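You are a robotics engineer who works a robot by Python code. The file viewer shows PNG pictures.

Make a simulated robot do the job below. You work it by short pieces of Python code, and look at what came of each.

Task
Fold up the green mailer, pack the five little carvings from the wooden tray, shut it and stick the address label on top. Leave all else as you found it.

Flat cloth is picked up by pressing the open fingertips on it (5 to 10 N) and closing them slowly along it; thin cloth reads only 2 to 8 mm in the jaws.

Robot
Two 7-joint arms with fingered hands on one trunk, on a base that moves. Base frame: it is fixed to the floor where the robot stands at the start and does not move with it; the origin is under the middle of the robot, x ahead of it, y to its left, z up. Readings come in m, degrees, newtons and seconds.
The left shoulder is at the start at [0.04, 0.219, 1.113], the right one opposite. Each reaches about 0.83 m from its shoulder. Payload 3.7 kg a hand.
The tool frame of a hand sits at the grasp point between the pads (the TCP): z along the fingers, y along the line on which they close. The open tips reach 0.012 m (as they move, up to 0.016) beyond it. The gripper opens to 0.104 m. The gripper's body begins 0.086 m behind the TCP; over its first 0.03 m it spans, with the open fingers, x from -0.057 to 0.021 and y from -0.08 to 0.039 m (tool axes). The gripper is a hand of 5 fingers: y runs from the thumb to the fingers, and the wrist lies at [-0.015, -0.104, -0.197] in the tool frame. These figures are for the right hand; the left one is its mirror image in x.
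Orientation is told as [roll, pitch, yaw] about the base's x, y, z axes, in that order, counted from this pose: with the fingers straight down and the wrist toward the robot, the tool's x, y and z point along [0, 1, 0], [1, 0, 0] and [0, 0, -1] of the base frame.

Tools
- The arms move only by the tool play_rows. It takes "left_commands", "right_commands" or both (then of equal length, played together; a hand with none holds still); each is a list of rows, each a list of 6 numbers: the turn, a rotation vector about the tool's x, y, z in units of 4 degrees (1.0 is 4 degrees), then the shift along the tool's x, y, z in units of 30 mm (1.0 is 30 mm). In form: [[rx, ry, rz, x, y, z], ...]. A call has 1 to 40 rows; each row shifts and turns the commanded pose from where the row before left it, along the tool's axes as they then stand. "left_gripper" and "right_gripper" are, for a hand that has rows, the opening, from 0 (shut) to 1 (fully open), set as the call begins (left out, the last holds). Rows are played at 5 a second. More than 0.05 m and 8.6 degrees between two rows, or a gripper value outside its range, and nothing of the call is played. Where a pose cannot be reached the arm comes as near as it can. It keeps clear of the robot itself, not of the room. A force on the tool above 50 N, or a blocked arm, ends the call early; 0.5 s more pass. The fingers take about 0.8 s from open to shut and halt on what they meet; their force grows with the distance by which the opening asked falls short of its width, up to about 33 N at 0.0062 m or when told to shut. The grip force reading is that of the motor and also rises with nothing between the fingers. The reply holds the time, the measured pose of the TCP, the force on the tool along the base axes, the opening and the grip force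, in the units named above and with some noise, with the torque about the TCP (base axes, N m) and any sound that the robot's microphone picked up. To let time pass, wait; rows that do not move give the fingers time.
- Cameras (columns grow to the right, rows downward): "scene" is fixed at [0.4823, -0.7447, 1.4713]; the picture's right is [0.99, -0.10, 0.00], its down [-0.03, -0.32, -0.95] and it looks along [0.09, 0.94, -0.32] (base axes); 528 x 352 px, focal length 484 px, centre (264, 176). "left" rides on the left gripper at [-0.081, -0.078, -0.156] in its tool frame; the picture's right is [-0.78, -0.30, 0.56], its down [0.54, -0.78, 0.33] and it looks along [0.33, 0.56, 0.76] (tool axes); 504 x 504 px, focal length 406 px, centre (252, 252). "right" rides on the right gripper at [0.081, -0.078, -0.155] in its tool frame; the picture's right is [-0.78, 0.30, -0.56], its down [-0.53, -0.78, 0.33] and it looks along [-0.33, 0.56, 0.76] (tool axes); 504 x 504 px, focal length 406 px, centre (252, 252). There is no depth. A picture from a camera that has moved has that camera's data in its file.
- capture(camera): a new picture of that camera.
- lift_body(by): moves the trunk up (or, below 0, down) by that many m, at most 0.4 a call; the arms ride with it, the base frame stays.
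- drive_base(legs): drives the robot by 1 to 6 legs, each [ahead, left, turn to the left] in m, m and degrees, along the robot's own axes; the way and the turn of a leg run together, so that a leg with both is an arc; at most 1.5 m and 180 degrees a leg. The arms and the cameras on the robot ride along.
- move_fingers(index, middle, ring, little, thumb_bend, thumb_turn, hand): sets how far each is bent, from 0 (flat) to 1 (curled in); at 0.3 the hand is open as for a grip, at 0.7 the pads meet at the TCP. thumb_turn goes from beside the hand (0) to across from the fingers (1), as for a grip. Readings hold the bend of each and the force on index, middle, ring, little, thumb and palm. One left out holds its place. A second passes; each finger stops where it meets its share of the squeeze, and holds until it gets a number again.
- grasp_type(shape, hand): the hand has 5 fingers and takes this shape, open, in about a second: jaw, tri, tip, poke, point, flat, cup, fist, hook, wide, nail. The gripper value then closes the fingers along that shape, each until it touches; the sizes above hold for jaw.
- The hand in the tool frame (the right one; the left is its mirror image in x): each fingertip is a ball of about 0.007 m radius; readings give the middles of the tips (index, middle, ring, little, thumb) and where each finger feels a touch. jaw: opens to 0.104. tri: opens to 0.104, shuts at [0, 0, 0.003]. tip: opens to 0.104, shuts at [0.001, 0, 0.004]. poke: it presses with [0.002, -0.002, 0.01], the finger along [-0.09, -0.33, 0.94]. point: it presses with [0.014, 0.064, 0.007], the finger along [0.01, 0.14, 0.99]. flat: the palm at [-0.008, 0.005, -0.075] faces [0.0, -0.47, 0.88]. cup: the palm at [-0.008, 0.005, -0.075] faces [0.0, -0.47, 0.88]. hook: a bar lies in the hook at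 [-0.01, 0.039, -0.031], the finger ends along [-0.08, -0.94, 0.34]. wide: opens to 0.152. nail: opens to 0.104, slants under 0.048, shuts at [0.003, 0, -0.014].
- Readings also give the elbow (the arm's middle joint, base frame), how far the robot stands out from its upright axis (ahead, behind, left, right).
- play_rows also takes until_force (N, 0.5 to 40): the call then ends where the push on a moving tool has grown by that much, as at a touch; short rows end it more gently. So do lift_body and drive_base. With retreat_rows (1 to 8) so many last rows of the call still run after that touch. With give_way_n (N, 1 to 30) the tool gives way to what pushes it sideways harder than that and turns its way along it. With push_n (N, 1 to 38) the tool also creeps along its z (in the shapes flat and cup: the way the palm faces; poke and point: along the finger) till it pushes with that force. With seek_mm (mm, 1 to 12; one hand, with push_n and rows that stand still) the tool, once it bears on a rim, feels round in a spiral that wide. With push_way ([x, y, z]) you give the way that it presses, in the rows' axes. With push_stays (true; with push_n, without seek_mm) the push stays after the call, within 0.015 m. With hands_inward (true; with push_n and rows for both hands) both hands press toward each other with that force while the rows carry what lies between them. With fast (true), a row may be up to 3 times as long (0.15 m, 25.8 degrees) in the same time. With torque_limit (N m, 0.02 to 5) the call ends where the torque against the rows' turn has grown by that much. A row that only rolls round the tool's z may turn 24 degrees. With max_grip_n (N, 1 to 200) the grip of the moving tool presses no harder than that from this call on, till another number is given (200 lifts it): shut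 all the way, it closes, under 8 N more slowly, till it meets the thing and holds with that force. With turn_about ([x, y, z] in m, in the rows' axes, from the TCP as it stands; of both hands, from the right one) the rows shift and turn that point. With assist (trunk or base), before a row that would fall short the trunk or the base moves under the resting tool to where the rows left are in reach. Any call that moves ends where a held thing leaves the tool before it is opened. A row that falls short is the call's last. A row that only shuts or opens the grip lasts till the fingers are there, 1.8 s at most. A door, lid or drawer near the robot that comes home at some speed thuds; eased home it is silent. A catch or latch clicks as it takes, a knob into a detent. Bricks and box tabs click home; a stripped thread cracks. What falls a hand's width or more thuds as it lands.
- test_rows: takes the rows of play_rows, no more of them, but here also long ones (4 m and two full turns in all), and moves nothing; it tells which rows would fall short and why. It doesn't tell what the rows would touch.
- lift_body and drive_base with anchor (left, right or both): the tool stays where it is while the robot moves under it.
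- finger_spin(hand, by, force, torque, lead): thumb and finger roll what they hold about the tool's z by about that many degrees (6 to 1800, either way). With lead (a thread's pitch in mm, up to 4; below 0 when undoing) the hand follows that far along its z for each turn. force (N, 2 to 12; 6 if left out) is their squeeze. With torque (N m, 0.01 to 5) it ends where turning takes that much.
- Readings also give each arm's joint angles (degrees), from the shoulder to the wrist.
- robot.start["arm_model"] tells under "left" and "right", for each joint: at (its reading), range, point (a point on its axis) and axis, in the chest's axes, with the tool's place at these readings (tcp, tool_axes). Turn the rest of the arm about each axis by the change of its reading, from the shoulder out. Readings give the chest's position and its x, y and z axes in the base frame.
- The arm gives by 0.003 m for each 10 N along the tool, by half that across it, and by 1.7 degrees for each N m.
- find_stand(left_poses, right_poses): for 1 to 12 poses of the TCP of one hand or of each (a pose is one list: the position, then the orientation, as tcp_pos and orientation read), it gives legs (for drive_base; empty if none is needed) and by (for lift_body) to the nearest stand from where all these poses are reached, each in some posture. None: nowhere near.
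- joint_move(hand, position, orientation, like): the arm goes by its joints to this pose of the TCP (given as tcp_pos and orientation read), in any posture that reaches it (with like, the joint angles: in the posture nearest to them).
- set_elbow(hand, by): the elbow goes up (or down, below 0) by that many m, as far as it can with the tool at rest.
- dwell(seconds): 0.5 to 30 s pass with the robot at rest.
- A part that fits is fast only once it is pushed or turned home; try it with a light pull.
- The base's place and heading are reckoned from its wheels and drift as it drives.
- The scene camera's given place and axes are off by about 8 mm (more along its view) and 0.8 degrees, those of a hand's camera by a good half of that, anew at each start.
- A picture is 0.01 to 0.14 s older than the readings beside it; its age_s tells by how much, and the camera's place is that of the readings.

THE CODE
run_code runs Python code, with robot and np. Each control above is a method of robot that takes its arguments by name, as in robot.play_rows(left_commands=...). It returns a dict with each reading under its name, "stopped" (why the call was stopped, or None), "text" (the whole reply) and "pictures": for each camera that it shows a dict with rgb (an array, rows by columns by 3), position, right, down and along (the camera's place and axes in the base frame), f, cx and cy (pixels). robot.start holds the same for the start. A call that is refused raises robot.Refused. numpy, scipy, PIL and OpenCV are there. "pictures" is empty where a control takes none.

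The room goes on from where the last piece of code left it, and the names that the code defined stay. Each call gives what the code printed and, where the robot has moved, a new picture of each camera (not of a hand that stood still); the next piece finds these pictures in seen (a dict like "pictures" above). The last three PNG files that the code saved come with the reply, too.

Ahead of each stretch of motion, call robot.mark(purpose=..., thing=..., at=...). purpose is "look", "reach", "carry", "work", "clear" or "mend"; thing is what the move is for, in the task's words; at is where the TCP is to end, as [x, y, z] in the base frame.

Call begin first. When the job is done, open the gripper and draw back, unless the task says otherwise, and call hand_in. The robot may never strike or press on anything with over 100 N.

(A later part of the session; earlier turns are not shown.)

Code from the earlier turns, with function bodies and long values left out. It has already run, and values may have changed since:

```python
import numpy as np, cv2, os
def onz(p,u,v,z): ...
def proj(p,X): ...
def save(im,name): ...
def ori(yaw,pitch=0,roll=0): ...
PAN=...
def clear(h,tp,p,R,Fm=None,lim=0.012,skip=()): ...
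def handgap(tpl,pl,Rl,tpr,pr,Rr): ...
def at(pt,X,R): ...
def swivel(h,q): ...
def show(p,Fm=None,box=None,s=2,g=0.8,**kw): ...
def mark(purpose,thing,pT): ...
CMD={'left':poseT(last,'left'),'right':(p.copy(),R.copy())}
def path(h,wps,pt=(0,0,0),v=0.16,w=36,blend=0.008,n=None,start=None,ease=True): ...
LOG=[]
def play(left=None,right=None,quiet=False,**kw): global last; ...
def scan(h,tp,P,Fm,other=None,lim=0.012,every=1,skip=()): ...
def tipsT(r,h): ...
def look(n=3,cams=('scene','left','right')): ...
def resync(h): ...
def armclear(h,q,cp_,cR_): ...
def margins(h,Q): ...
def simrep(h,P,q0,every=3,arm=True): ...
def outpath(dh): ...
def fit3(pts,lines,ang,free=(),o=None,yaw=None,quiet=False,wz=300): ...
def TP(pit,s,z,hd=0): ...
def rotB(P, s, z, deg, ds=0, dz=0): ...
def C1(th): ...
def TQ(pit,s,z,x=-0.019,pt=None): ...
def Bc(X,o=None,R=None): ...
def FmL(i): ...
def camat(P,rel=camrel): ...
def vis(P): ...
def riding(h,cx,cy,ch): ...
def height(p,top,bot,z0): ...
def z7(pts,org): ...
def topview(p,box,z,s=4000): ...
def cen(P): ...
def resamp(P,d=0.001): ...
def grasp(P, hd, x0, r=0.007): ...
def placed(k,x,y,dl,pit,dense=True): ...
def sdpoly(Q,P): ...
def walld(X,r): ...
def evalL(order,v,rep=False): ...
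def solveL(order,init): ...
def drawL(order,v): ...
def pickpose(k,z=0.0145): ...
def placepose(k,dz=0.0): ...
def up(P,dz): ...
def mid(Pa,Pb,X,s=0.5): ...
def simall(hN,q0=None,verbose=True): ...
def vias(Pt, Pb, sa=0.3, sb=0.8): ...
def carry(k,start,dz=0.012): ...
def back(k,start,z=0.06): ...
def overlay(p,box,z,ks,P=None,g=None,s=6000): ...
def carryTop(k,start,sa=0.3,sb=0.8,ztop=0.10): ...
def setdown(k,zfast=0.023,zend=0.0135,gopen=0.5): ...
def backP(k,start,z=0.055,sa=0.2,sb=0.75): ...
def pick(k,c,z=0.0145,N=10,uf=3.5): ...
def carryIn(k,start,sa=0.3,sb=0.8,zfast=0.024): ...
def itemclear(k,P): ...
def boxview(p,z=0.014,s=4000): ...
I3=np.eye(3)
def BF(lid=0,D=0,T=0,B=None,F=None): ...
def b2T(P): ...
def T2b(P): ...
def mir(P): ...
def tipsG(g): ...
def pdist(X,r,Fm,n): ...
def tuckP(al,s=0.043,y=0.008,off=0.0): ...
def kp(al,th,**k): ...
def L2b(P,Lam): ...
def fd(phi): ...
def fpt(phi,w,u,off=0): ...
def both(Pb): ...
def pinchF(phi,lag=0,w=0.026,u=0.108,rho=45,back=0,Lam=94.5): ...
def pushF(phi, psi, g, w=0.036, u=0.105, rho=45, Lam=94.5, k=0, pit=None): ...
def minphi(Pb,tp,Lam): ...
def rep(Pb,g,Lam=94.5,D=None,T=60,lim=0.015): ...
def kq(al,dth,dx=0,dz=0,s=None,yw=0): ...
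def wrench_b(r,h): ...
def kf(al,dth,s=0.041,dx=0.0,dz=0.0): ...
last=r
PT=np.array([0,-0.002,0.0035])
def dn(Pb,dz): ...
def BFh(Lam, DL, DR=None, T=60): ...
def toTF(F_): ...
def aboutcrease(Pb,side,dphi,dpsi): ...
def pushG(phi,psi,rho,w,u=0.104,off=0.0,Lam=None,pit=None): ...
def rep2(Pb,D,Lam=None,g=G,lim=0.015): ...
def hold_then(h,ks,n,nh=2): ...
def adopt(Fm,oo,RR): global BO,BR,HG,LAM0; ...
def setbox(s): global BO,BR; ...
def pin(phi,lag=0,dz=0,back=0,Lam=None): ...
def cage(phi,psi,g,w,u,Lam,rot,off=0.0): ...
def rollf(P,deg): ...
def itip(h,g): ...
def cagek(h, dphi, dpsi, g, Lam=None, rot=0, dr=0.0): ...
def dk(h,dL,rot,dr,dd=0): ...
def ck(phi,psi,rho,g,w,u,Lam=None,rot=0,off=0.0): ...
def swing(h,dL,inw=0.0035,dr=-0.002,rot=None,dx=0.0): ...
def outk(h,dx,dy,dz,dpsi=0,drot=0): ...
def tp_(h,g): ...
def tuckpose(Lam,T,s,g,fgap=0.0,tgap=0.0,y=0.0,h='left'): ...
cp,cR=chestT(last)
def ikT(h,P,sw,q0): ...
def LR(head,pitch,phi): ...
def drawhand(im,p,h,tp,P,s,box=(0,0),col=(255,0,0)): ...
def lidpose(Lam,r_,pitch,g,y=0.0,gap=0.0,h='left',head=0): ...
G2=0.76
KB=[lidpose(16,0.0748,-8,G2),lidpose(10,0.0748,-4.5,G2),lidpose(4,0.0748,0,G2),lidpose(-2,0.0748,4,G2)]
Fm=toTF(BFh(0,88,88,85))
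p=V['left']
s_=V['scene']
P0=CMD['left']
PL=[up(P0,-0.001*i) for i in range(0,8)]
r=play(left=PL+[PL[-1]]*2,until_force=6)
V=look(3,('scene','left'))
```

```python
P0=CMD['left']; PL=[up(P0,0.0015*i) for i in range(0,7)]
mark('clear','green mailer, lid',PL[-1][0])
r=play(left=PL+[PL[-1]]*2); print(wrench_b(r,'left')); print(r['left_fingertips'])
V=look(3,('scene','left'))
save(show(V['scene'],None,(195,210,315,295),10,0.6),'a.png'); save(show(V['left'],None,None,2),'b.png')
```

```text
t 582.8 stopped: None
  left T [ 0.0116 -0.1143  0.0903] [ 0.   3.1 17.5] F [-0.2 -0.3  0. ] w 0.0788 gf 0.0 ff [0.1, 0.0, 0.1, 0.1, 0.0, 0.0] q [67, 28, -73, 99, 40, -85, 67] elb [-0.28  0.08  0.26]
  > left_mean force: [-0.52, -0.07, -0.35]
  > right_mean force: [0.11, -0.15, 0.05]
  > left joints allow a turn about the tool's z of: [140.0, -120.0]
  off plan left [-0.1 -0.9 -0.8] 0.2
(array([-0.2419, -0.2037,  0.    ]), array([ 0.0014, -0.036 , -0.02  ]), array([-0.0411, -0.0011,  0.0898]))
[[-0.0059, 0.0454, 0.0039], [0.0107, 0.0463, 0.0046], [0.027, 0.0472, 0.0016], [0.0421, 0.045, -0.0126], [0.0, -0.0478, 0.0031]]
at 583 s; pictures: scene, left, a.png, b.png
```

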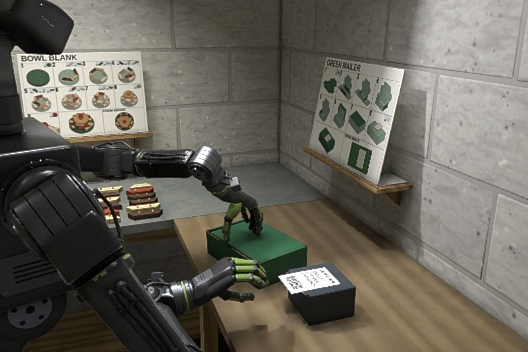

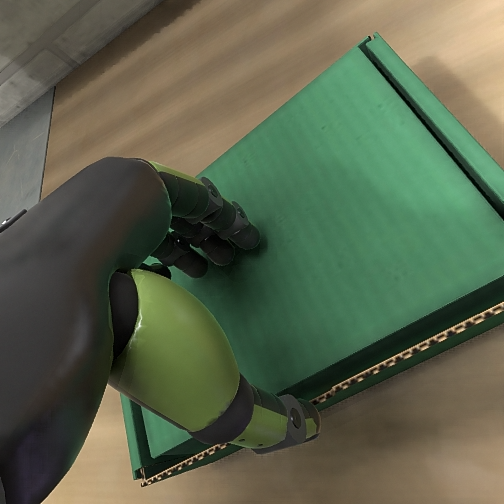

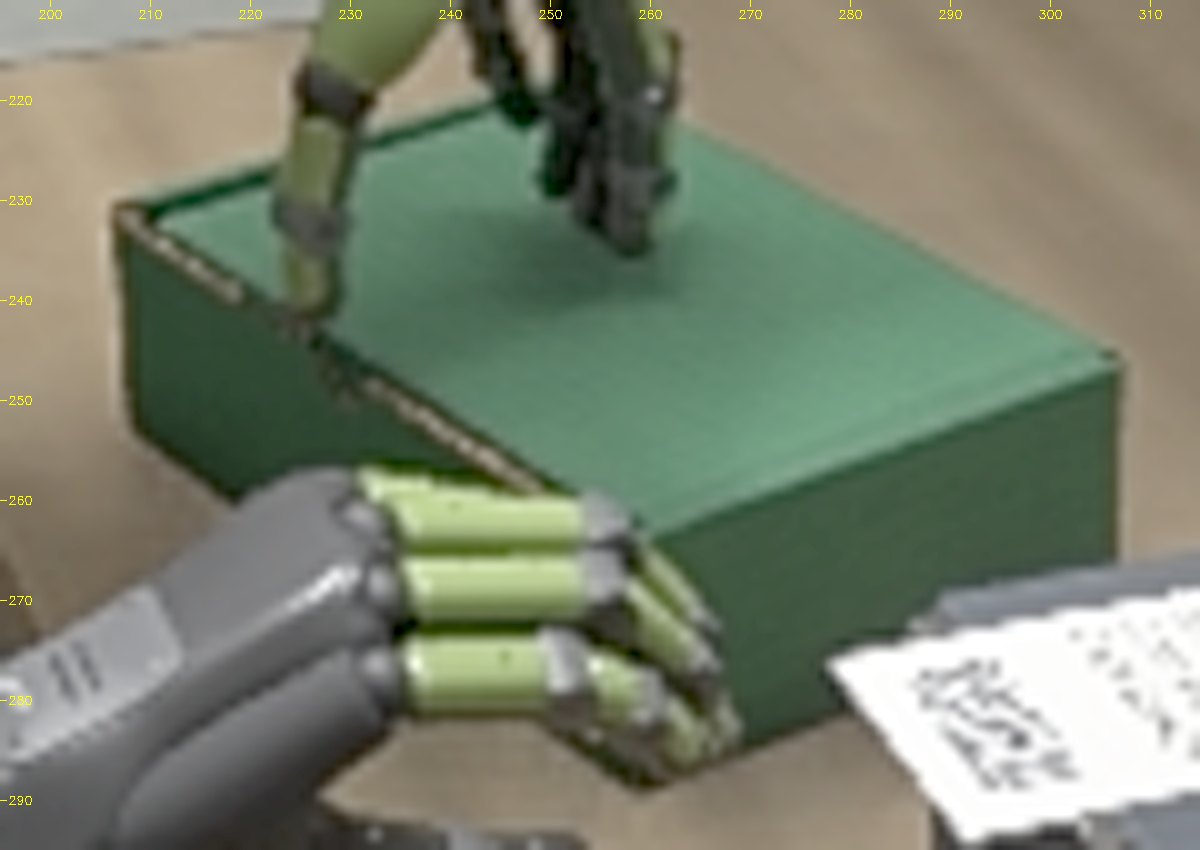

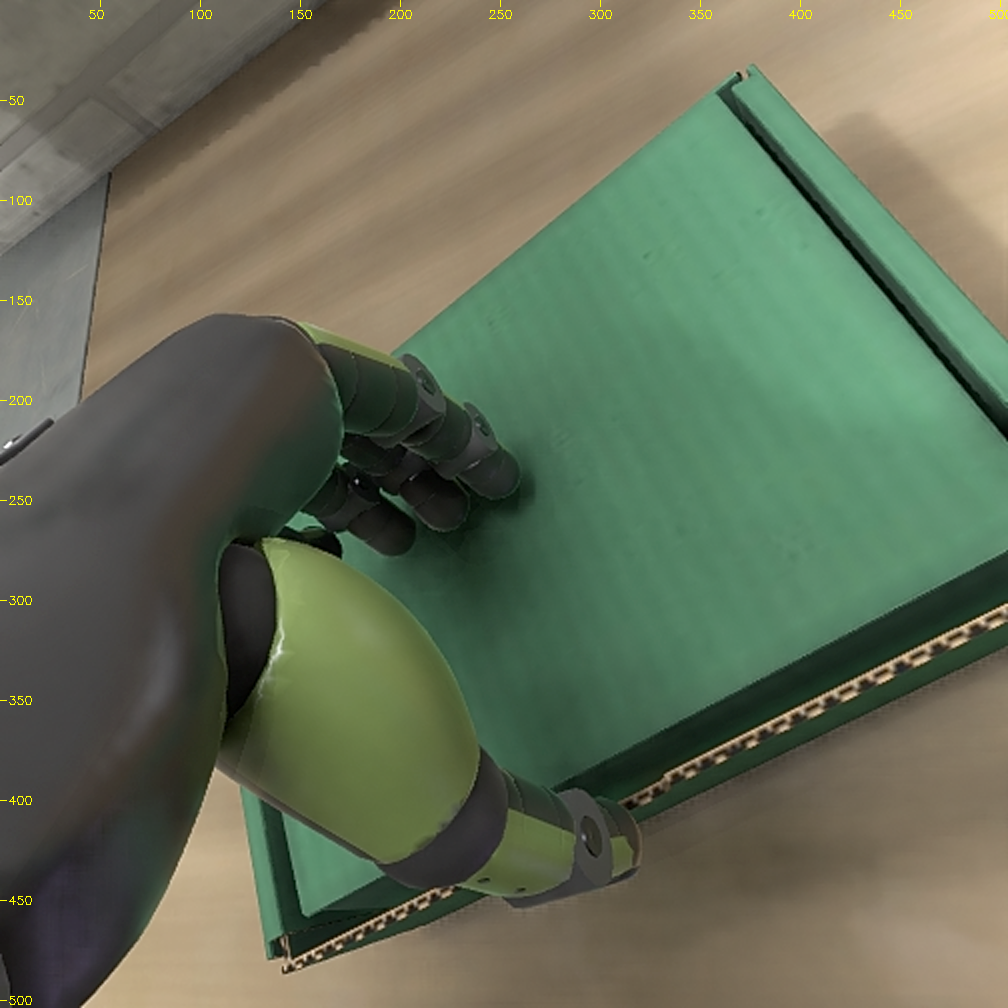

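```python
V=look(4,('scene','right'))
LC=np.array([(0.0314,-0.3121,0.072),(0.1469,-0.3123,0.072),(0.1468,-0.3892,0.072),(0.0313,-0.3886,0.072)])
def drawpoly(im,p,X,box,s,col=(255,0,0),closed=True):
    uv=np.array([(proj(p,x)-box[:2]+0.5)*s for x in X]).astype(np.int32); cv2.polylines(im,[uv],closed,col,1); return im
b1=np.array((90,220,280,380)); im=show(V['right'],None,b1,7,0.7); drawpoly(im,V['right'],LC,b1,7); save(im,'a.png')
b2=np.array((265,250,365,335)); im=show(V['scene'],None,b2,12,0.8); drawpoly(im,V['scene'],LC,b2,12); save(im,'b.png')
print(V['right']['position'])
```

```text
[-0.2052 -0.2734  0.093 ]
at 583 s; pictures: a.png, b.png
```

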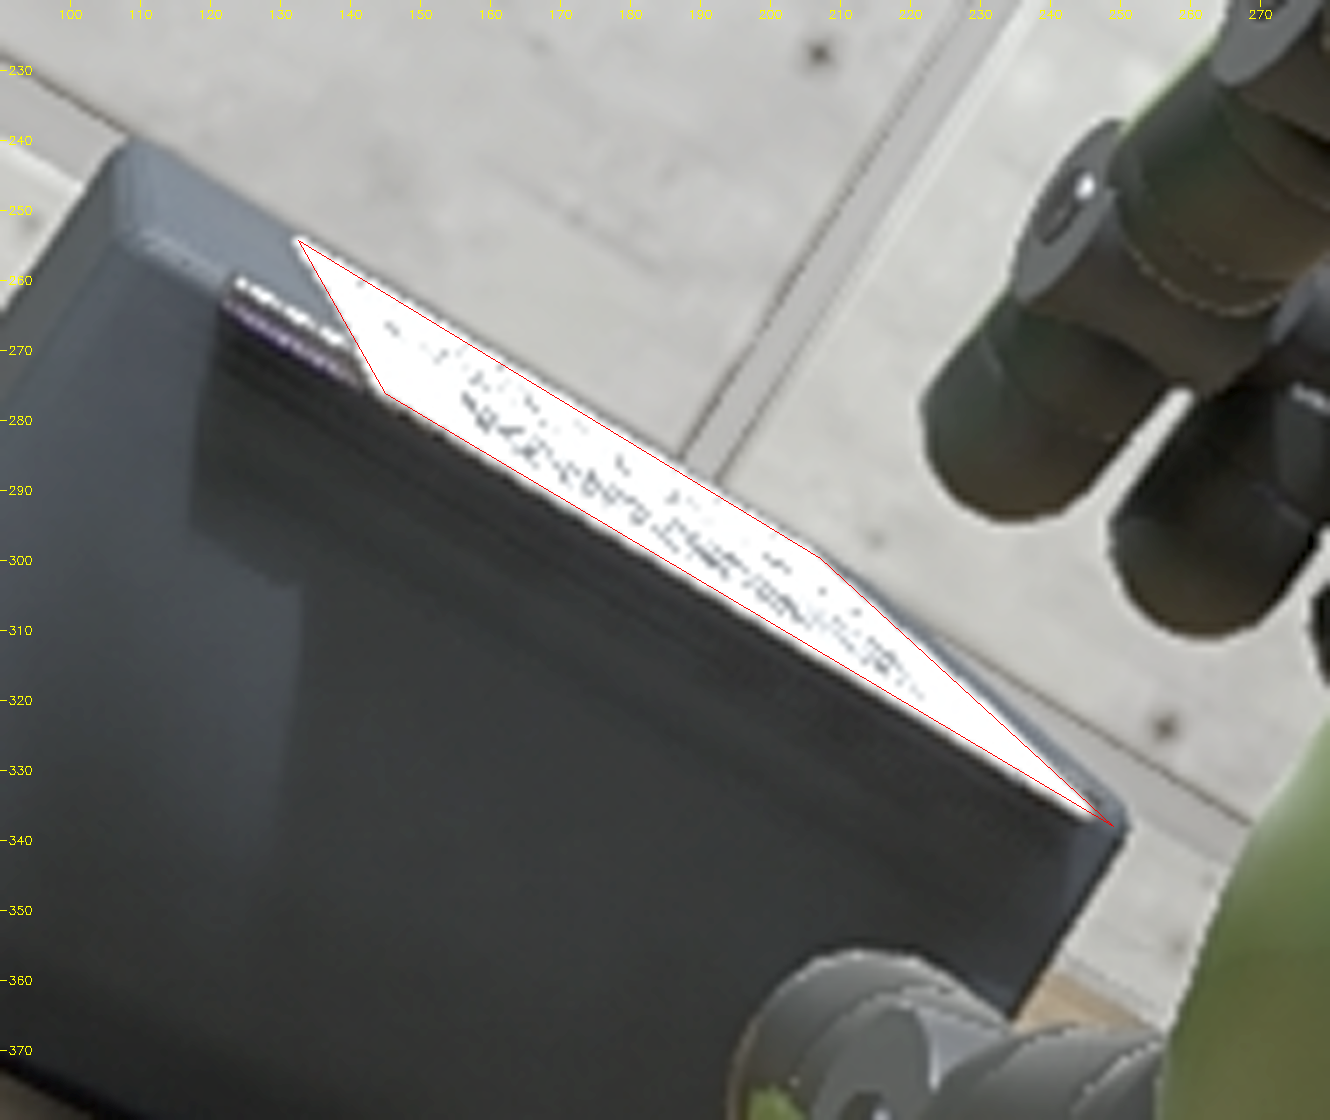

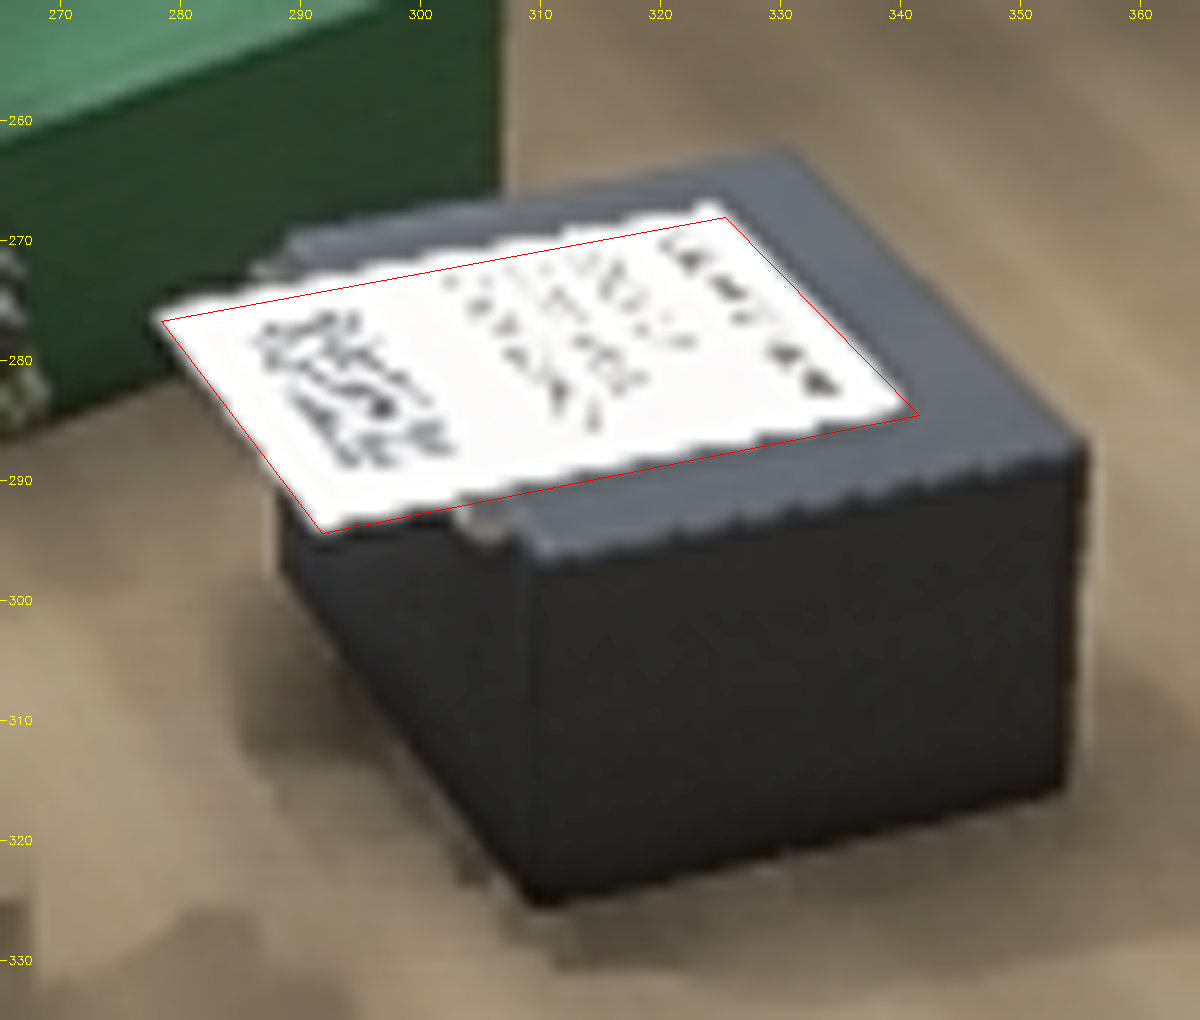

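```python
for uv in [(303.5,292.5),(308,291.5),(285.5,273),(289,271.5)]: print(uv,np.round(onz(V['scene'],uv[0],uv[1],0.0705),4))
seen_=set()
for r in LOG:
    for h in ('left','right'):
        s=r.get(h+'_shape')
        if s not in ('jaw',) and (h,s,round(r[h+'_grip_width'],2)) not in seen_:
            seen_.add((h,s,round(r[h+'_grip_width'],2))); print(h,s,r[h+'_grip_width'],r[h+'_fingertips'],r[h+'_bend'])
for pitch in (-60,-65,-70,-75,-80):
    P=at(PT,(0.044,-0.350,0.074),ori(0,pitch)); print(pitch,clear('right',tipsG(0),*P,None,0.05,('label',)),'|',clear('right',tipsG(0.2),*P,None,0.05,('label',)))
    for sw in (30,50):
        q,c,m=ikT('right',P,sw,[0,20,-40,120,-20,-60,60]); print('    sw',sw,np.round(q).astype(int).tolist(),round(c,3),round(m),armclear('right',q,cp,cR))
print(swivel('right',np.array(last['right_joint angles'])))
```

```text
(303.5, 292.5) [ 0.0581 -0.3899  0.0705]
(308, 291.5) [ 0.0686 -0.3896  0.0705]
(285.5, 273) [ 0.0536 -0.3019  0.0705]
(289, 271.5) [ 0.0636 -0.2983  0.0705]
right flat 0.0 [[0.012, 0.0959, -0.0239], [-0.0115, 0.1039, -0.0171], [-0.0323, 0.0963, -0.0245], [-0.0539, 0.0748, -0.0351], [0.0399, 0.0562, -0.0467]] [0.0, 0.0, 0.0, 0.0, 0.7, 0.0]
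right flat 0.0959 [[0.0118, 0.0957, -0.0244], [-0.0107, 0.1058, -0.0196], [-0.0329, 0.0981, -0.0246], [-0.0551, 0.0762, -0.036], [0.0399, 0.0562, -0.0467]] [0.01, 0.0, 0.0, 0.0, 0.7, 0.0]
left fingers 0.0619 [[-0.0065, 0.0586, 0.0031], [0.0115, 0.06, 0.002], [0.0281, 0.0589, -0.0006], [0.0426, 0.0567, -0.0191], [-0.0063, -0.0176, 0.0017]] [0.3, 0.3, 0.3, 0.31, 0.59, 0.98]
right fingers 0.0334 [[0.0061, 0.0292, 0.0053], [-0.011, 0.0297, 0.0052], [-0.0283, 0.0265, 0.0017], [-0.0421, 0.0212, -0.0123], [-0.0003, -0.0188, 0.0025]] [0.53, 0.52, 0.55, 0.61, 0.6, 1.0]
right fingers 0.0744 [[0.0082, 0.0118, 0.0017], [-0.0108, 0.0249, 0.0054], [-0.0288, 0.0076, -0.0061], [-0.0439, 0.0343, -0.0115], [0.002, -0.0766, -0.0056]] [0.7, 0.56, 0.71, 0.51, 0.03, 0.94]
left fingers 0.157 [[-0.0117, 0.0959, -0.0243], [0.011, 0.059, 0.004], [0.03, 0.0807, -0.0088], [0.0426, 0.0567, -0.0191], [0.0018, -0.0748, -0.0048]] [0.0, 0.3, 0.15, 0.31, 0.07, 0.98]
right fingers 0.1693 [[0.0132, 0.0997, -0.0294], [-0.0109, 0.1067, -0.0189], [-0.0333, 0.0982, -0.0234], [-0.0464, 0.0777, -0.0381], [0.0, -0.0847, -0.0148]] [0.0, 0.0, 0.0, 0.0, 0.0, 1.0]
left fingers 0.1264 [[-0.0117, 0.0959, -0.0243], [0.0135, 0.059, 0.0041], [0.03, 0.0807, -0.0088], [0.0426, 0.0567, -0.0191], [-0.001, -0.0423, 0.0053]] [0.0, 0.3, 0.15, 0.31, 0.33, 0.99]
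right fingers 0.096 [[0.0042, 0.0251, 0.0024], [-0.0111, 0.0241, 0.004], [-0.0333, 0.0982, -0.0234], [-0.0452, 0.0768, -0.0372], [-0.001, -0.0845, -0.016]] [0.57, 0.57, 0.0, 0.0, 0.0, 1.0]
left fingers 0.1417 [[-0.0076, 0.0971, -0.0252], [0.0159, 0.0587, 0.0034], [0.03, 0.0807, -0.0088], [0.0426, 0.0567, -0.0191], [0.0008, -0.0571, 0.002]] [0.0, 0.31, 0.15, 0.31, 0.33, 1.0]
left fingers 0.1543 [[-0.0113, 0.0959, -0.0247], [0.0137, 0.0599, 0.0029], [0.03, 0.0807, -0.0088], [0.0426, 0.0567, -0.0191], [0.0047, -0.0709, -0.0041]] [0.0, 0.3, 0.15, 0.31, 0.16, 1.0]
right fingers 0.0946 [[0.0057, 0.0235, 0.0046], [-0.0111, 0.0241, 0.004], [-0.0333, 0.0982, -0.0234], [-0.0452, 0.0768, -0.0372], [-0.0001, -0.0836, -0.0144]] [0.57, 0.57, 0.0, 0.0, 0.0, 1.0]
left fingers 0.0705 [[-0.0059, 0.0338, 0.0039], [0.0106, 0.0279, 0.0024], [0.0272, 0.0246, -0.0004], [0.0429, 0.0267, -0.0119], [0.0052, -0.0502, 0.0023]] [0.49, 0.55, 0.57, 0.57, 0.39, 1.0]
left fingers 0.0528 [[-0.0059, 0.0371, 0.0042], [0.01, 0.0361, 0.0031], [0.0269, 0.0384, 0.0004], [0.0429, 0.0387, -0.0114], [0.0017, -0.0293, 0.0029]] [0.47, 0.48, 0.47, 0.47, 0.53, 1.0]
left fingers 0.0402 [[-0.0056, 0.0224, 0.0046], [0.0116, 0.023, 0.0035], [0.0259, 0.0041, -0.0081], [0.0423, 0.0233, -0.0125], [0.0018, -0.0329, 0.0037]] [0.58, 0.57, 0.73, 0.59, 0.55, 1.0]
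-60 disp:index 9 | disp:index 12
    sw 30 [6, 23, -47, 111, -74, -67, 85] 0.0 33 ('table', 58, array([-0.3 , -0.63,  0.07]))
    sw 50 [21, 32, -66, 111, -65, -83, 91] 0.0 32 ('table', 58, array([-0.23, -0.65,  0.1 ]))
-65 table:wrist 48 disp:index 10 | table:wrist 48 disp:index 13
    sw 30 [6, 23, -48, 107, -82, -67, 91] 0.0 37 ('table', 44, array([-0.3 , -0.63,  0.07]))
    sw 50 [20, 31, -67, 107, -72, -83, 95] 0.0 32 ('table', 44, array([-0.23, -0.65,  0.1 ]))
-70 table:wrist 33 disp:index 10 | table:wrist 33 disp:index 15
    sw 30 [6, 22, -48, 103, -90, -67, 97] 0.0 41 ('table', 31, array([-0.31, -0.63,  0.06]))
    sw 50 [20, 30, -67, 103, -78, -83, 99] 0.0 32 ('table', 31, array([-0.24, -0.65,  0.1 ]))
-75 table:wrist 19 disp:index 11 | table:wrist 19 disp:index 16
    sw 30 [5, 21, -48, 99, -97, -68, 103] 0.0 44 ('table', 19, array([-0.31, -0.63,  0.06]))
    sw 50 [19, 29, -68, 99, -85, -84, 103] 0.0 31 ('table', 19, array([-0.24, -0.64,  0.09]))
-80 table:wrist 5 disp:index 12 | table:wrist 5 disp:thumb 15
    sw 30 [6, 20, -48, 94, -104, -70, 109] 0.0 43 ('table', 9, array([-0.31, -0.62,  0.06]))
    sw 50 [19, 28, -67, 94, -91, -85, 107] 0.0 30 ('table', 9, array([-0.24, -0.64,  0.09]))
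50.22536095381006
at 583 s; pictures: none, as the robot has not moved
```

```python
resync('left'); resync('right')
LIDZ=lambda x:0.0715-0.0035*(0.077-x)/0.145   # top of the shut lid, box frame
GL=at(PT,(0.045,-0.350,0.0725),ori(0,-72))
PR=path('right',[at(PT,(0.015,-0.350,0.0735),ori(0,-71)),GL],v=0.07,w=20,blend=0.01)
def leftpress(x,y,gap,head,pitch,g):
    t=tp_('left',g)[:2].mean(0); return b2T(at(t,(x,y,LIDZ(x)+0.007+gap),ori(head,pitch)))
GP=0.45
LW=leftpress(0.04,0.055,0.045,-35,10,GP)
PL=path('left',[up(CMD['left'],0.02),LW],v=0.08,w=25,blend=0.01)
print(len(PR),len(PL))
ql=np.array(last['left_joint angles']); qr=np.array(last['right_joint angles'])
Fs=toTF(BFh(-1,88,88,85))
simrep('left',PL,ql); Qr=simrep('right',PR,qr); scan('left',tp_('left',GP),PL,Fs,lim=0.015,every=2)
# later: right at the lid, left pressing the far end
for pr_,zz in ((-72,0.10),(-60,0.09)):
    Pr=b2T(at(PT,(-0.040,-0.02,zz),ori(0,pr_)))
    print('right at lid',pr_,clear('right',tipsG(0),*Pr,Fs,0.03))
    for sw in (35,50): q,c,m=ikT('right',Pr,sw,Qr[-1]); print('    sw',sw,np.round(q).astype(int).tolist(),round(c,3),round(m),armclear('right',q,cp,cR))
    for head in (0,-20,-35):
        Pl=leftpress(0.045,-0.02,0,head,10,GP); print('   head',head,handgap(tp_('left',GP),*Pl,tipsG(0),*Pr),clear('left',tp_('left',GP),*Pl,Fs,0.02))
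```

```text
9 12
   0 [67, 28, -73, 99, 40, -85, 67] m 30 err 3 ('table', 227, array([-0.28,  0.08,  0.25]))
   3 [70, 30, -71, 99, 45, -84, 60] m 31 err 0 ('parts', 243, array([-0.28,  0.09,  0.27]))
   6 [72, 33, -69, 92, 56, -77, 38] m 38 err 0 ('parts', 245, array([-0.29,  0.1 ,  0.28]))
   9 [74, 33, -68, 82, 67, -74, 15] m 41 err 0 ('parts', 252, array([-0.29,  0.11,  0.29]))
   11 [75, 32, -67, 77, 71, -74, 6] m 41 err 0 ('parts', 256, array([-0.29,  0.1 ,  0.3 ]))
   0 [24, 33, -82, 119, -69, -99, 90] m 16 err 3 ('table', 102, array([-0.22, -0.66,  0.11]))
   3 [26, 33, -83, 112, -72, -97, 95] m 18 err 0 ('table', 84, array([-0.21, -0.65,  0.11]))
   6 [29, 32, -82, 103, -74, -94, 102] m 21 err 0 ('table', 37, array([-0.2 , -0.65,  0.12]))
   8 [30, 32, -81, 101, -74, -93, 103] m 22 err 0 ('table', 24, array([-0.2 , -0.65,  0.12]))
   row 0 F:thumb 15 lid:index 8 T:thumb 14 
right at lid -72 F:thumb 21 lid:thumb 18 T:thumb 19
    sw 35 [27, 4, -70, 84, -84, -68, 98] 0.0 27 ('table', 50, array([-0.23, -0.5 ,  0.08]))
    sw 50 [37, 7, -82, 84, -74, -78, 100] 0.0 30 ('table', 50, array([-0.19, -0.5 ,  0.11]))
   head 0 (10, 'thumb', 'middle') lid:middle 0
   head -20 (13, 'thumb', 'index') B:ring 19 lid:middle 0
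   head -35 (24, 'thumb', 'index') B:ring 14 lid:middle 0
right at lid -60 F:thumb 18 lid:thumb 9 T:thumb 14
    sw 35 [28, 5, -69, 91, -67, -68, 85] 0.0 28 ('table', 78, array([-0.22, -0.5 ,  0.09]))
    sw 50 [38, 8, -81, 91, -58, -78, 91] 0.0 31 ('table', 78, array([-0.18, -0.51,  0.11]))
   head 0 (8, 'thumb', 'middle') lid:middle 0
   head -20 (11, 'thumb', 'index') B:ring 19 lid:middle 0
   head -35 (24, 'thumb', 'index') B:ring 14 lid:middle 0
at 583 s; pictures: none, as the robot has not moved
```

```python
mark('reach','address label',GL[0])
r=robot.grasp_type(shape='tri',hand='right'); last=r; LOG.append(r); print(r['right_fingertips'])
PR=path('right',[at(PT,(0.015,-0.350,0.0735),ori(0,-71)),GL],n=12,blend=0.01)
PL=path('left',[up(CMD['left'],0.02),LW],n=12,blend=0.01)
r=play(left=PL,right=PR,left_gripper=GP,right_gripper=0.22)
print(r['right_fingertips']); print(np.round(tipsT(r,'right'),4))
V=look(3)
im=show(V['right'],None,(100,200,350,420),5,0.7); save(im,'a.png')
b2=np.array((230,240,365,335)); save(show(V['scene'],None,b2,9,0.8),'b.png'); save(show(V['left'],None,None,2),'c.png')
```

```text
[[0.0084, 0.0587, 0.0026], [-0.0082, 0.0584, 0.0033], [-0.0243, -0.0072, -0.0512], [-0.0368, -0.0086, -0.0565], [-0.0001, -0.0575, 0.0017]]
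t 586.9 stopped: None
  left T [ 0.0451 -0.029   0.1319] [ -0.2  10.1 -17.8] F [ 0.3  0.1 -0.1] w 0.0464 gf 0.2 ff [0.1, 0.1, 0.1, 0.0, 0.1, 0.0] q [74, 32, -66, 77, 70, -74, 6] elb [-0.29  0.1   0.3 ]
  right T [ 0.0425 -0.3498  0.0748] [ -0.5 -72.    0.4] F [-0.5  0.  -0.1] w 0.0236 gf 0.0 ff [0.1, 0.0, 0.0, 0.0, 0.0, 0.0] q [30, 32, -81, 101, -74, -93, 103] elb [-0.2  -0.64  0.13]
  > left joints allow a turn about the tool's z of: [60.0, -130.0]
  > right joints allow a turn about the tool's z of: [120.0, -280.0]
  off plan left [ 1.4  1.1 -0.4] 0.2
  off plan right [ 0.3  0.2 -0.6] 0.2
[[0.009, 0.0184, 0.0042], [-0.0086, 0.0182, 0.004], [-0.0247, -0.0066, -0.056], [-0.0364, -0.0081, -0.0616], [-0.0002, -0.0186, 0.0029]]
[[ 0.0522 -0.3407  0.091 ]
 [ 0.052  -0.3583  0.0909]
 [-0.0128 -0.3744  0.0859]
 [-0.0186 -0.3861  0.0863]
 [ 0.0396 -0.35    0.0563]]
at 587 s; pictures: scene, right, left, a.png, b.png, c.png
```

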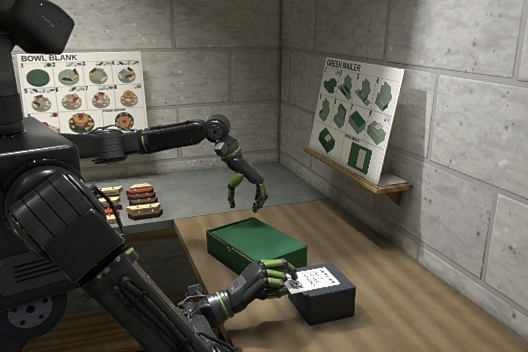

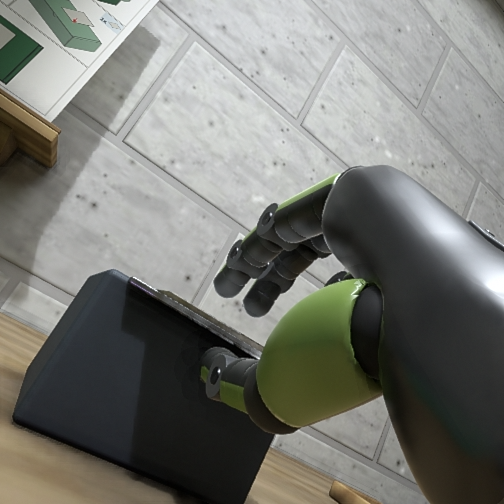

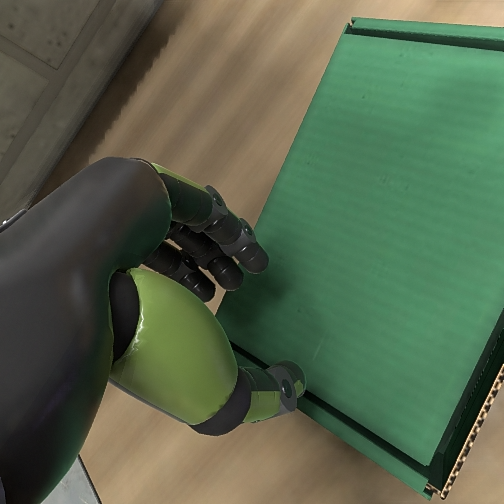

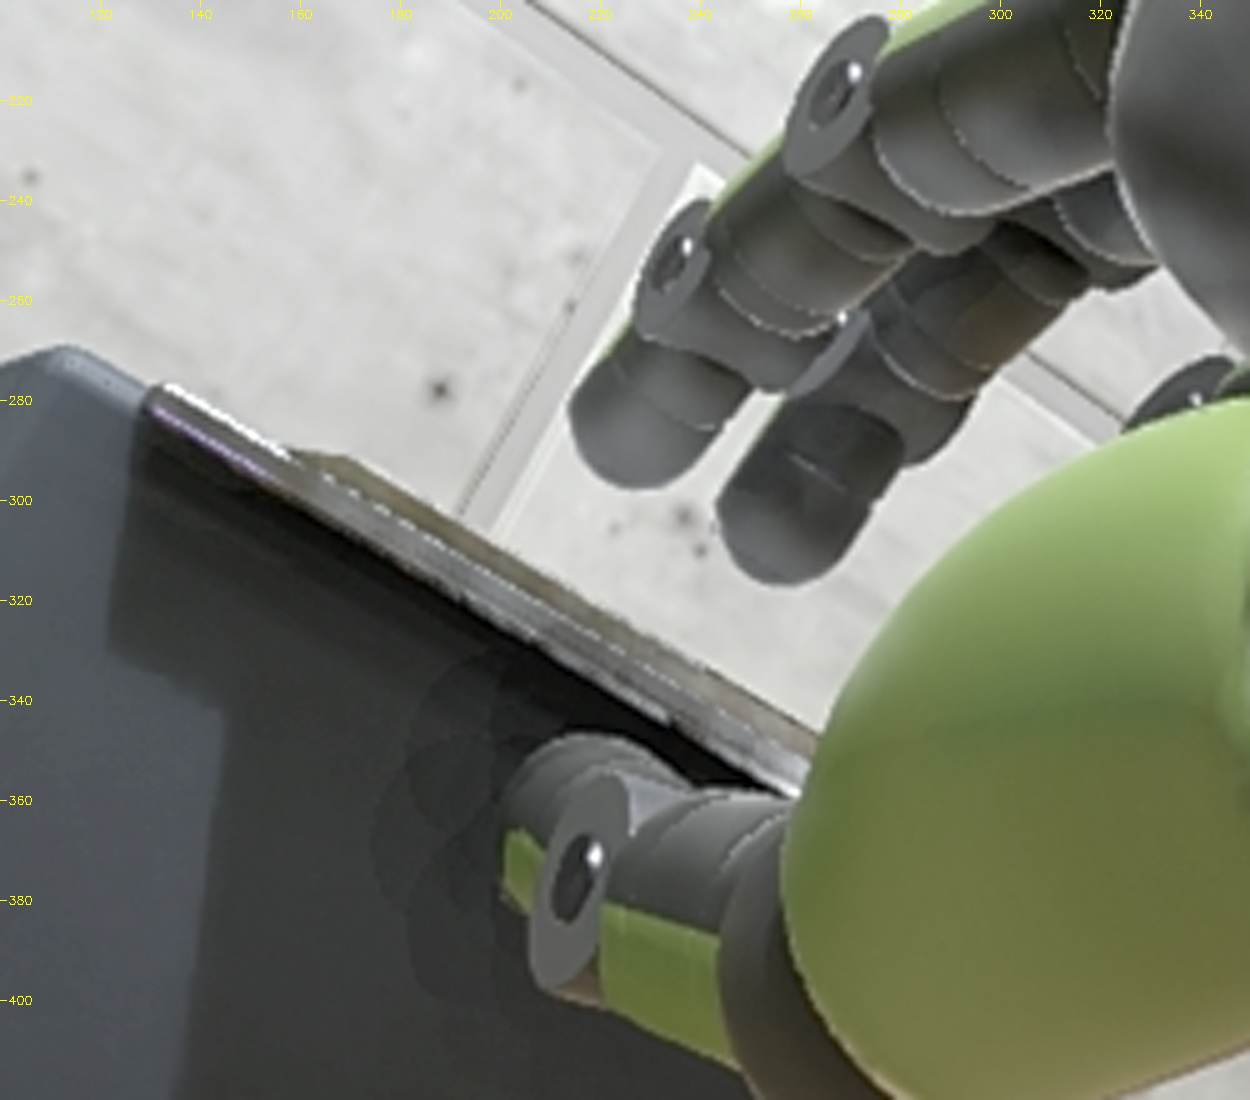

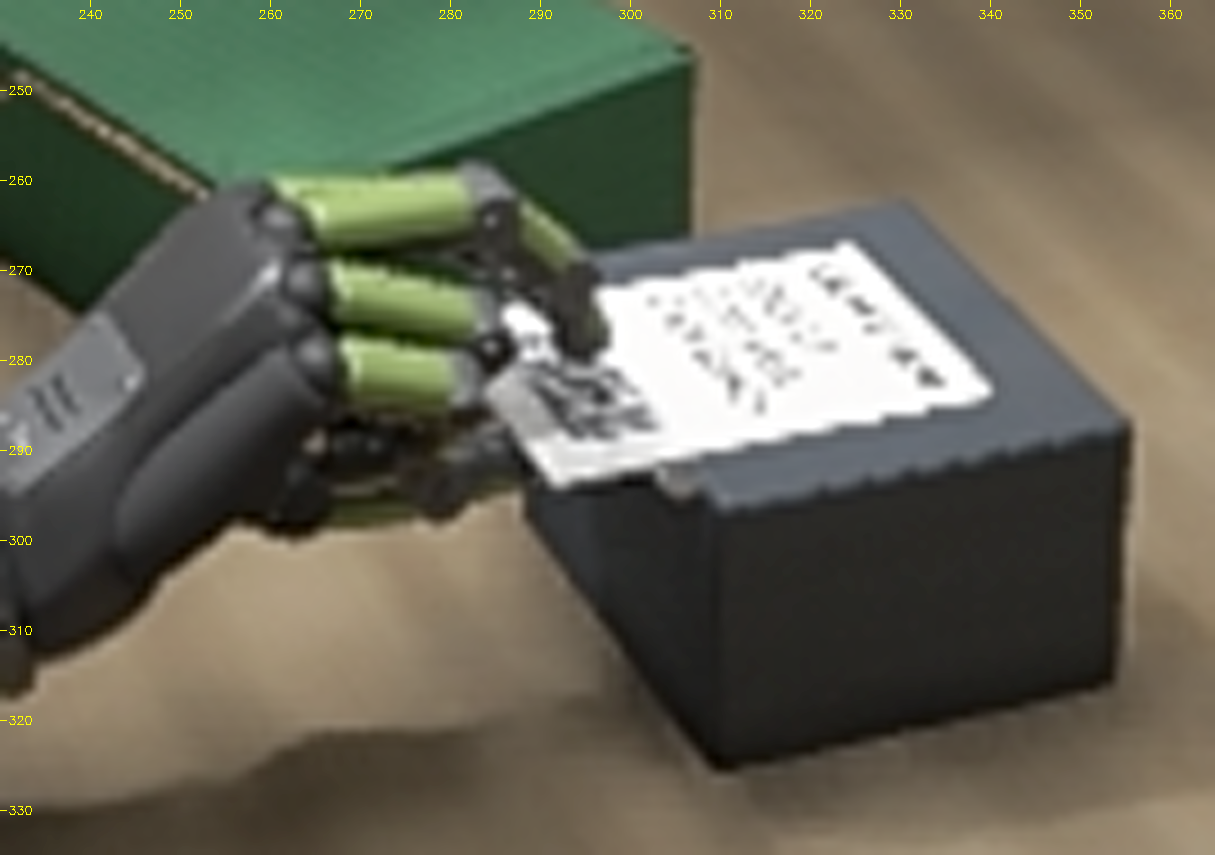

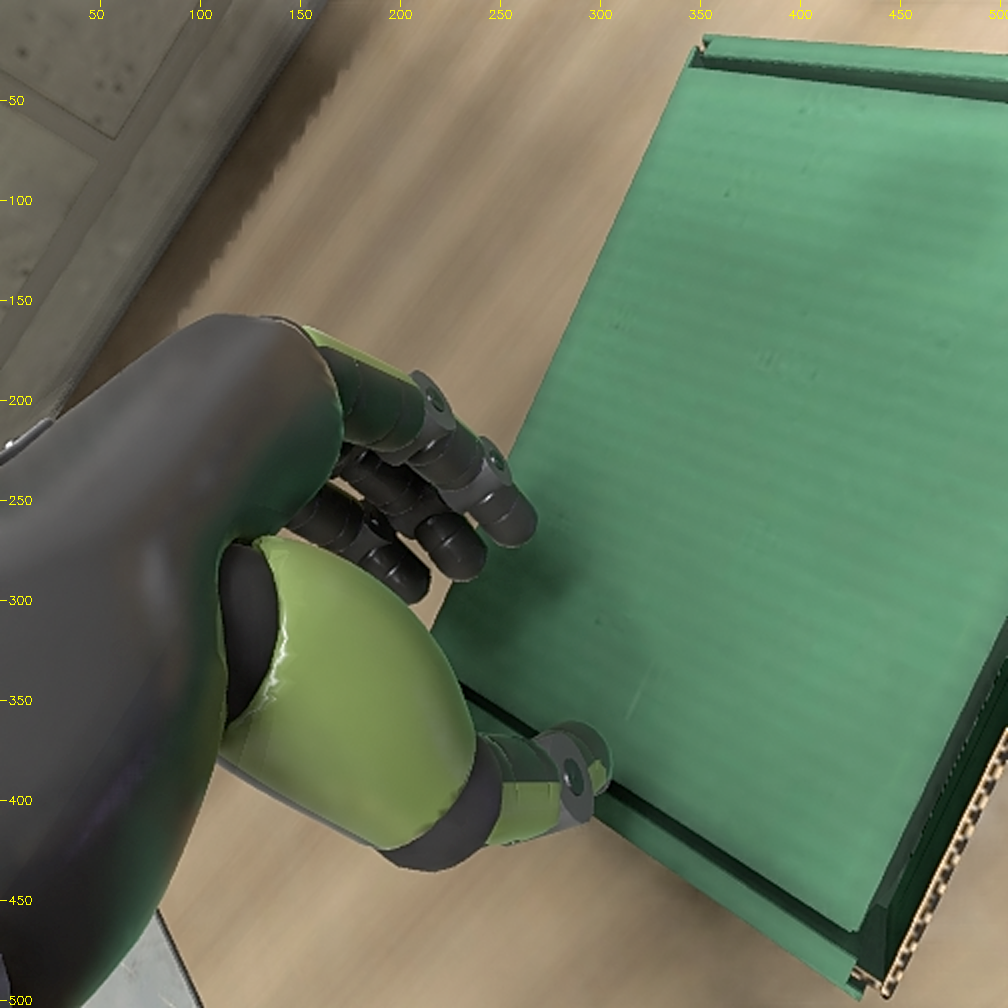

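```python
mark('reach','address label',GL[0])
r=play(right=[CMD['right']]*5,right_gripper=0,max_grip_n=7)
print(r['right_fingertips']); print(np.round(tipsT(r,'right'),4)); print(r['right_ft_torque'])
V=look(3,('scene','right'))
im=show(V['right'],None,(100,200,350,420),5,0.7); save(im,'a.png')
save(show(V['scene'],None,b2,9,0.8),'b.png')
```

```text
t 589.1 stopped: None
  right T [ 0.0427 -0.3497  0.075 ] [ -0.4 -72.    0.3] F [0.6 0.  1.2] w 0.0 gf 6.9 ff [4.3, 2.1, 0.1, 0.1, 4.6, 0.0] q [30, 32, -81, 101, -74, -93, 104] elb [-0.2  -0.65  0.12]
  > left_mean force: [0.05, -0.02, -0.09]
  > right_mean force: [0.16, 0.05, 0.58]
  > right_touch: [[0.0077, -0.001, 0.0054], [-0.0093, -0.0019, 0.0056], -, -, [0.0002, -0.0027, 0.0012]]
  > right joints allow a turn about the tool's z of: [120.0, -280.0]
  off plan right [ 0.4  0.3 -0.4] 0.1
[[0.0075, 0.0041, 0.0035], [-0.0098, 0.004, 0.0022], [-0.0256, -0.0076, -0.062], [-0.0357, -0.0066, -0.0684], [0.0003, -0.0096, 0.0021]]
[[ 0.0473 -0.3422  0.0778]
 [ 0.046  -0.3595  0.0782]
 [-0.0187 -0.3752  0.087 ]
 [-0.0244 -0.3853  0.09  ]
 [ 0.0417 -0.3494  0.0653]]
[0.0, 0.03, 0.01]
at 589 s; pictures: scene, right, a.png, b.png
```

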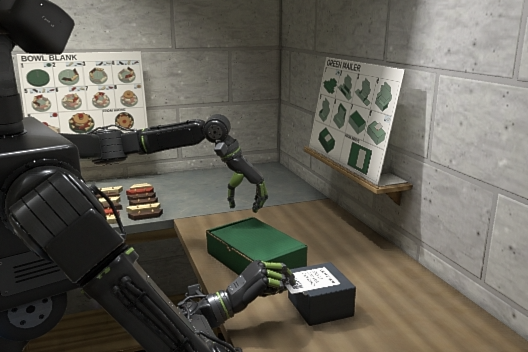

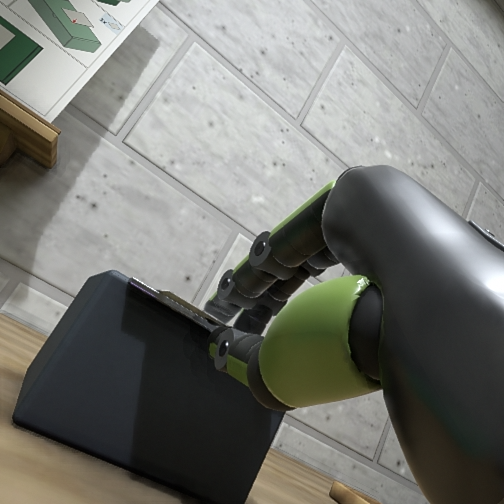

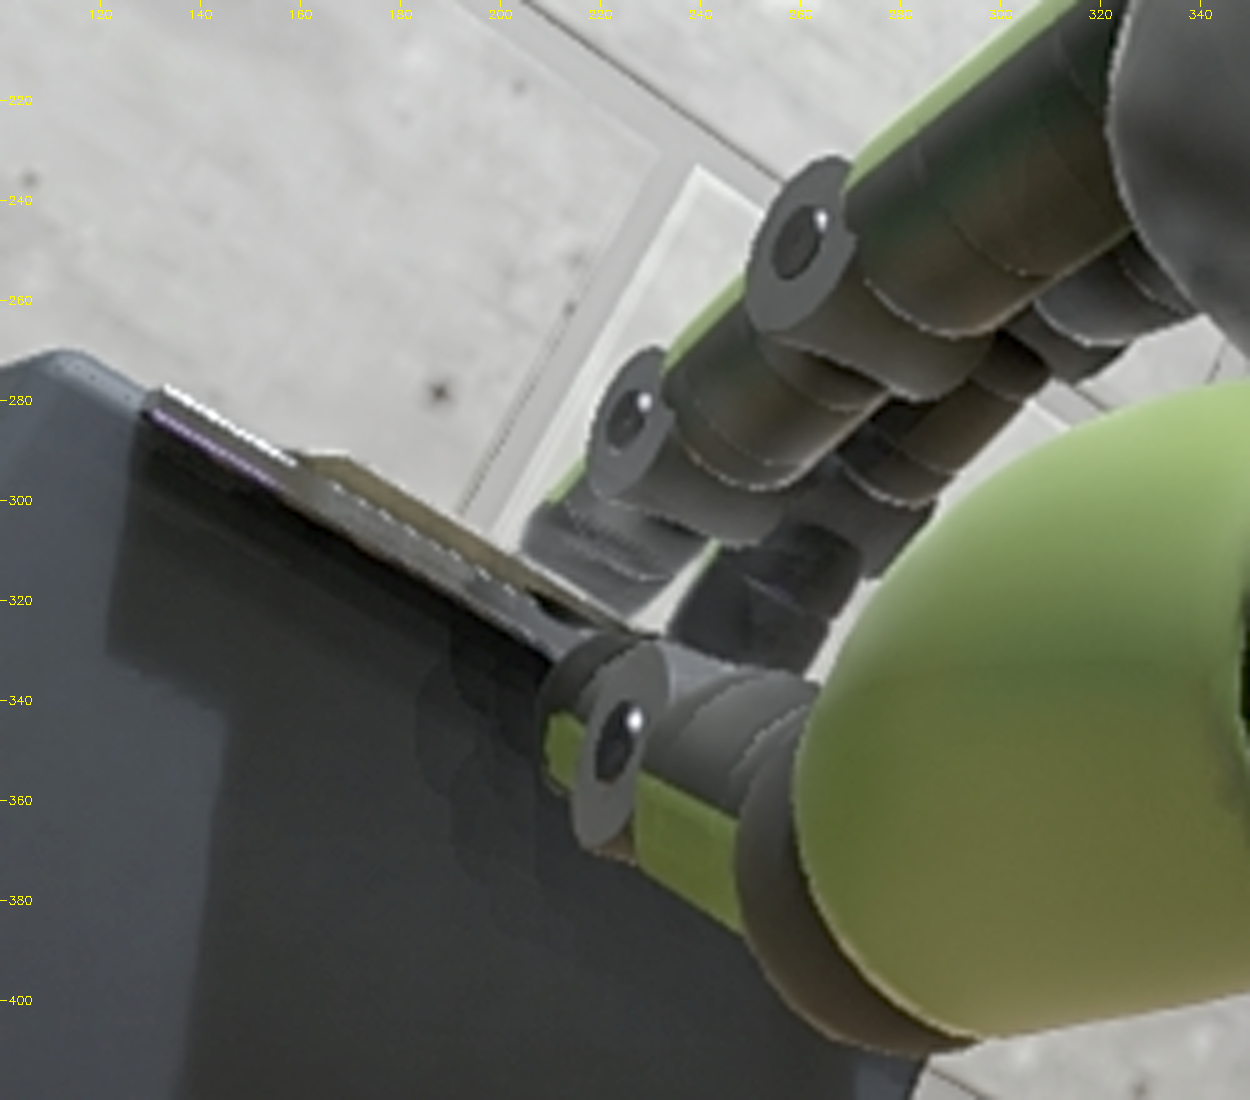

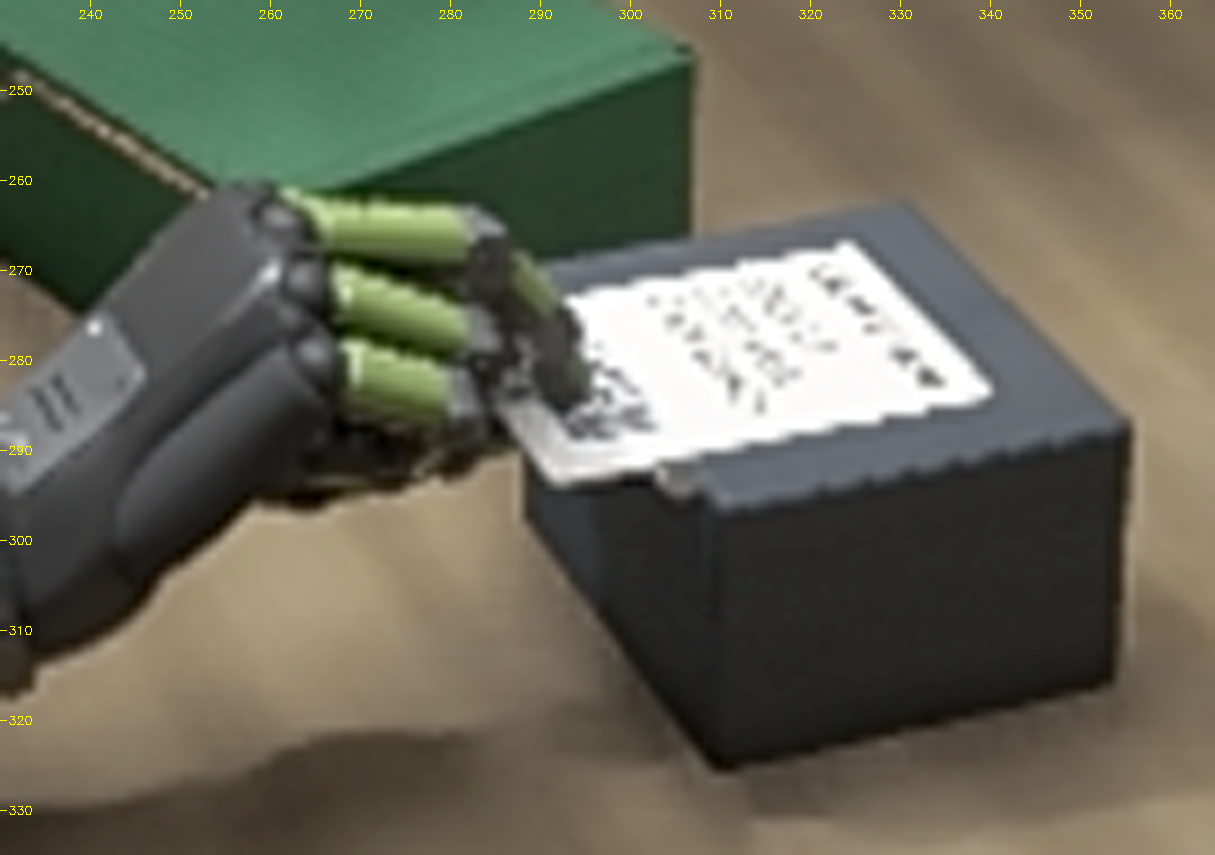

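```python
P0=CMD['right']; E=(P0[0]+[-0.008,0,0.014],P0[1])
PR=path('right',[E],n=6)
mark('work','address label',E[0])
r=play(right=PR+[PR[-1]]*2,until_force=5)
print(r['right_fingertips']); print(np.round(tipsT(r,'right'),4)); print(r['right_ft_torque'])
V=look(3,('scene','right'))
im=show(V['right'],None,(80,200,330,420),5,0.7); save(im,'a.png')
save(show(V['scene'],None,b2,9,0.8),'b.png')
```

```text
t 590.5 stopped: stopped in row 4 (right hand): the force on the tool changed by as much as was asked; the commanded pose now lies on the row's line, as far along as the tool got
  right T [ 0.0406 -0.3495  0.0801] [ -0.4 -72.    0.3] F [-1.4 -0.6  1.7] w 0.0 gf 6.9 ff [4.6, 2.5, 0.1, 0.1, 5.7, 0.1] q [30, 33, -81, 102, -74, -93, 103] elb [-0.2  -0.65  0.12]
  > right_touch: [[0.0077, -0.0015, 0.005], [-0.0098, -0.0012, 0.0042], -, -, [0.0001, -0.002, 0.0013]]
  > right joints allow a turn about the tool's z of: [120.0, -280.0]
  > stopped in row 4 (right hand): the force on the tool changed by as much as was asked; the commanded pose now lies on the row's line, as far along as the tool got
  off plan right [ 6.3  0.5 -9.3] 0.1
[[0.0075, 0.0041, 0.0035], [-0.0098, 0.004, 0.0022], [-0.0253, -0.005, -0.0664], [-0.0366, -0.0051, -0.0706], [0.0, -0.0072, 0.002]]
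[[ 0.0452 -0.342   0.0829]
 [ 0.0439 -0.3593  0.0833]
 [-0.0242 -0.3747  0.096 ]
 [-0.0282 -0.386   0.0972]
 [ 0.0402 -0.3495  0.0727]]
[0.0, -0.01, 0.01]
at 591 s; pictures: scene, right, a.png, b.png
```

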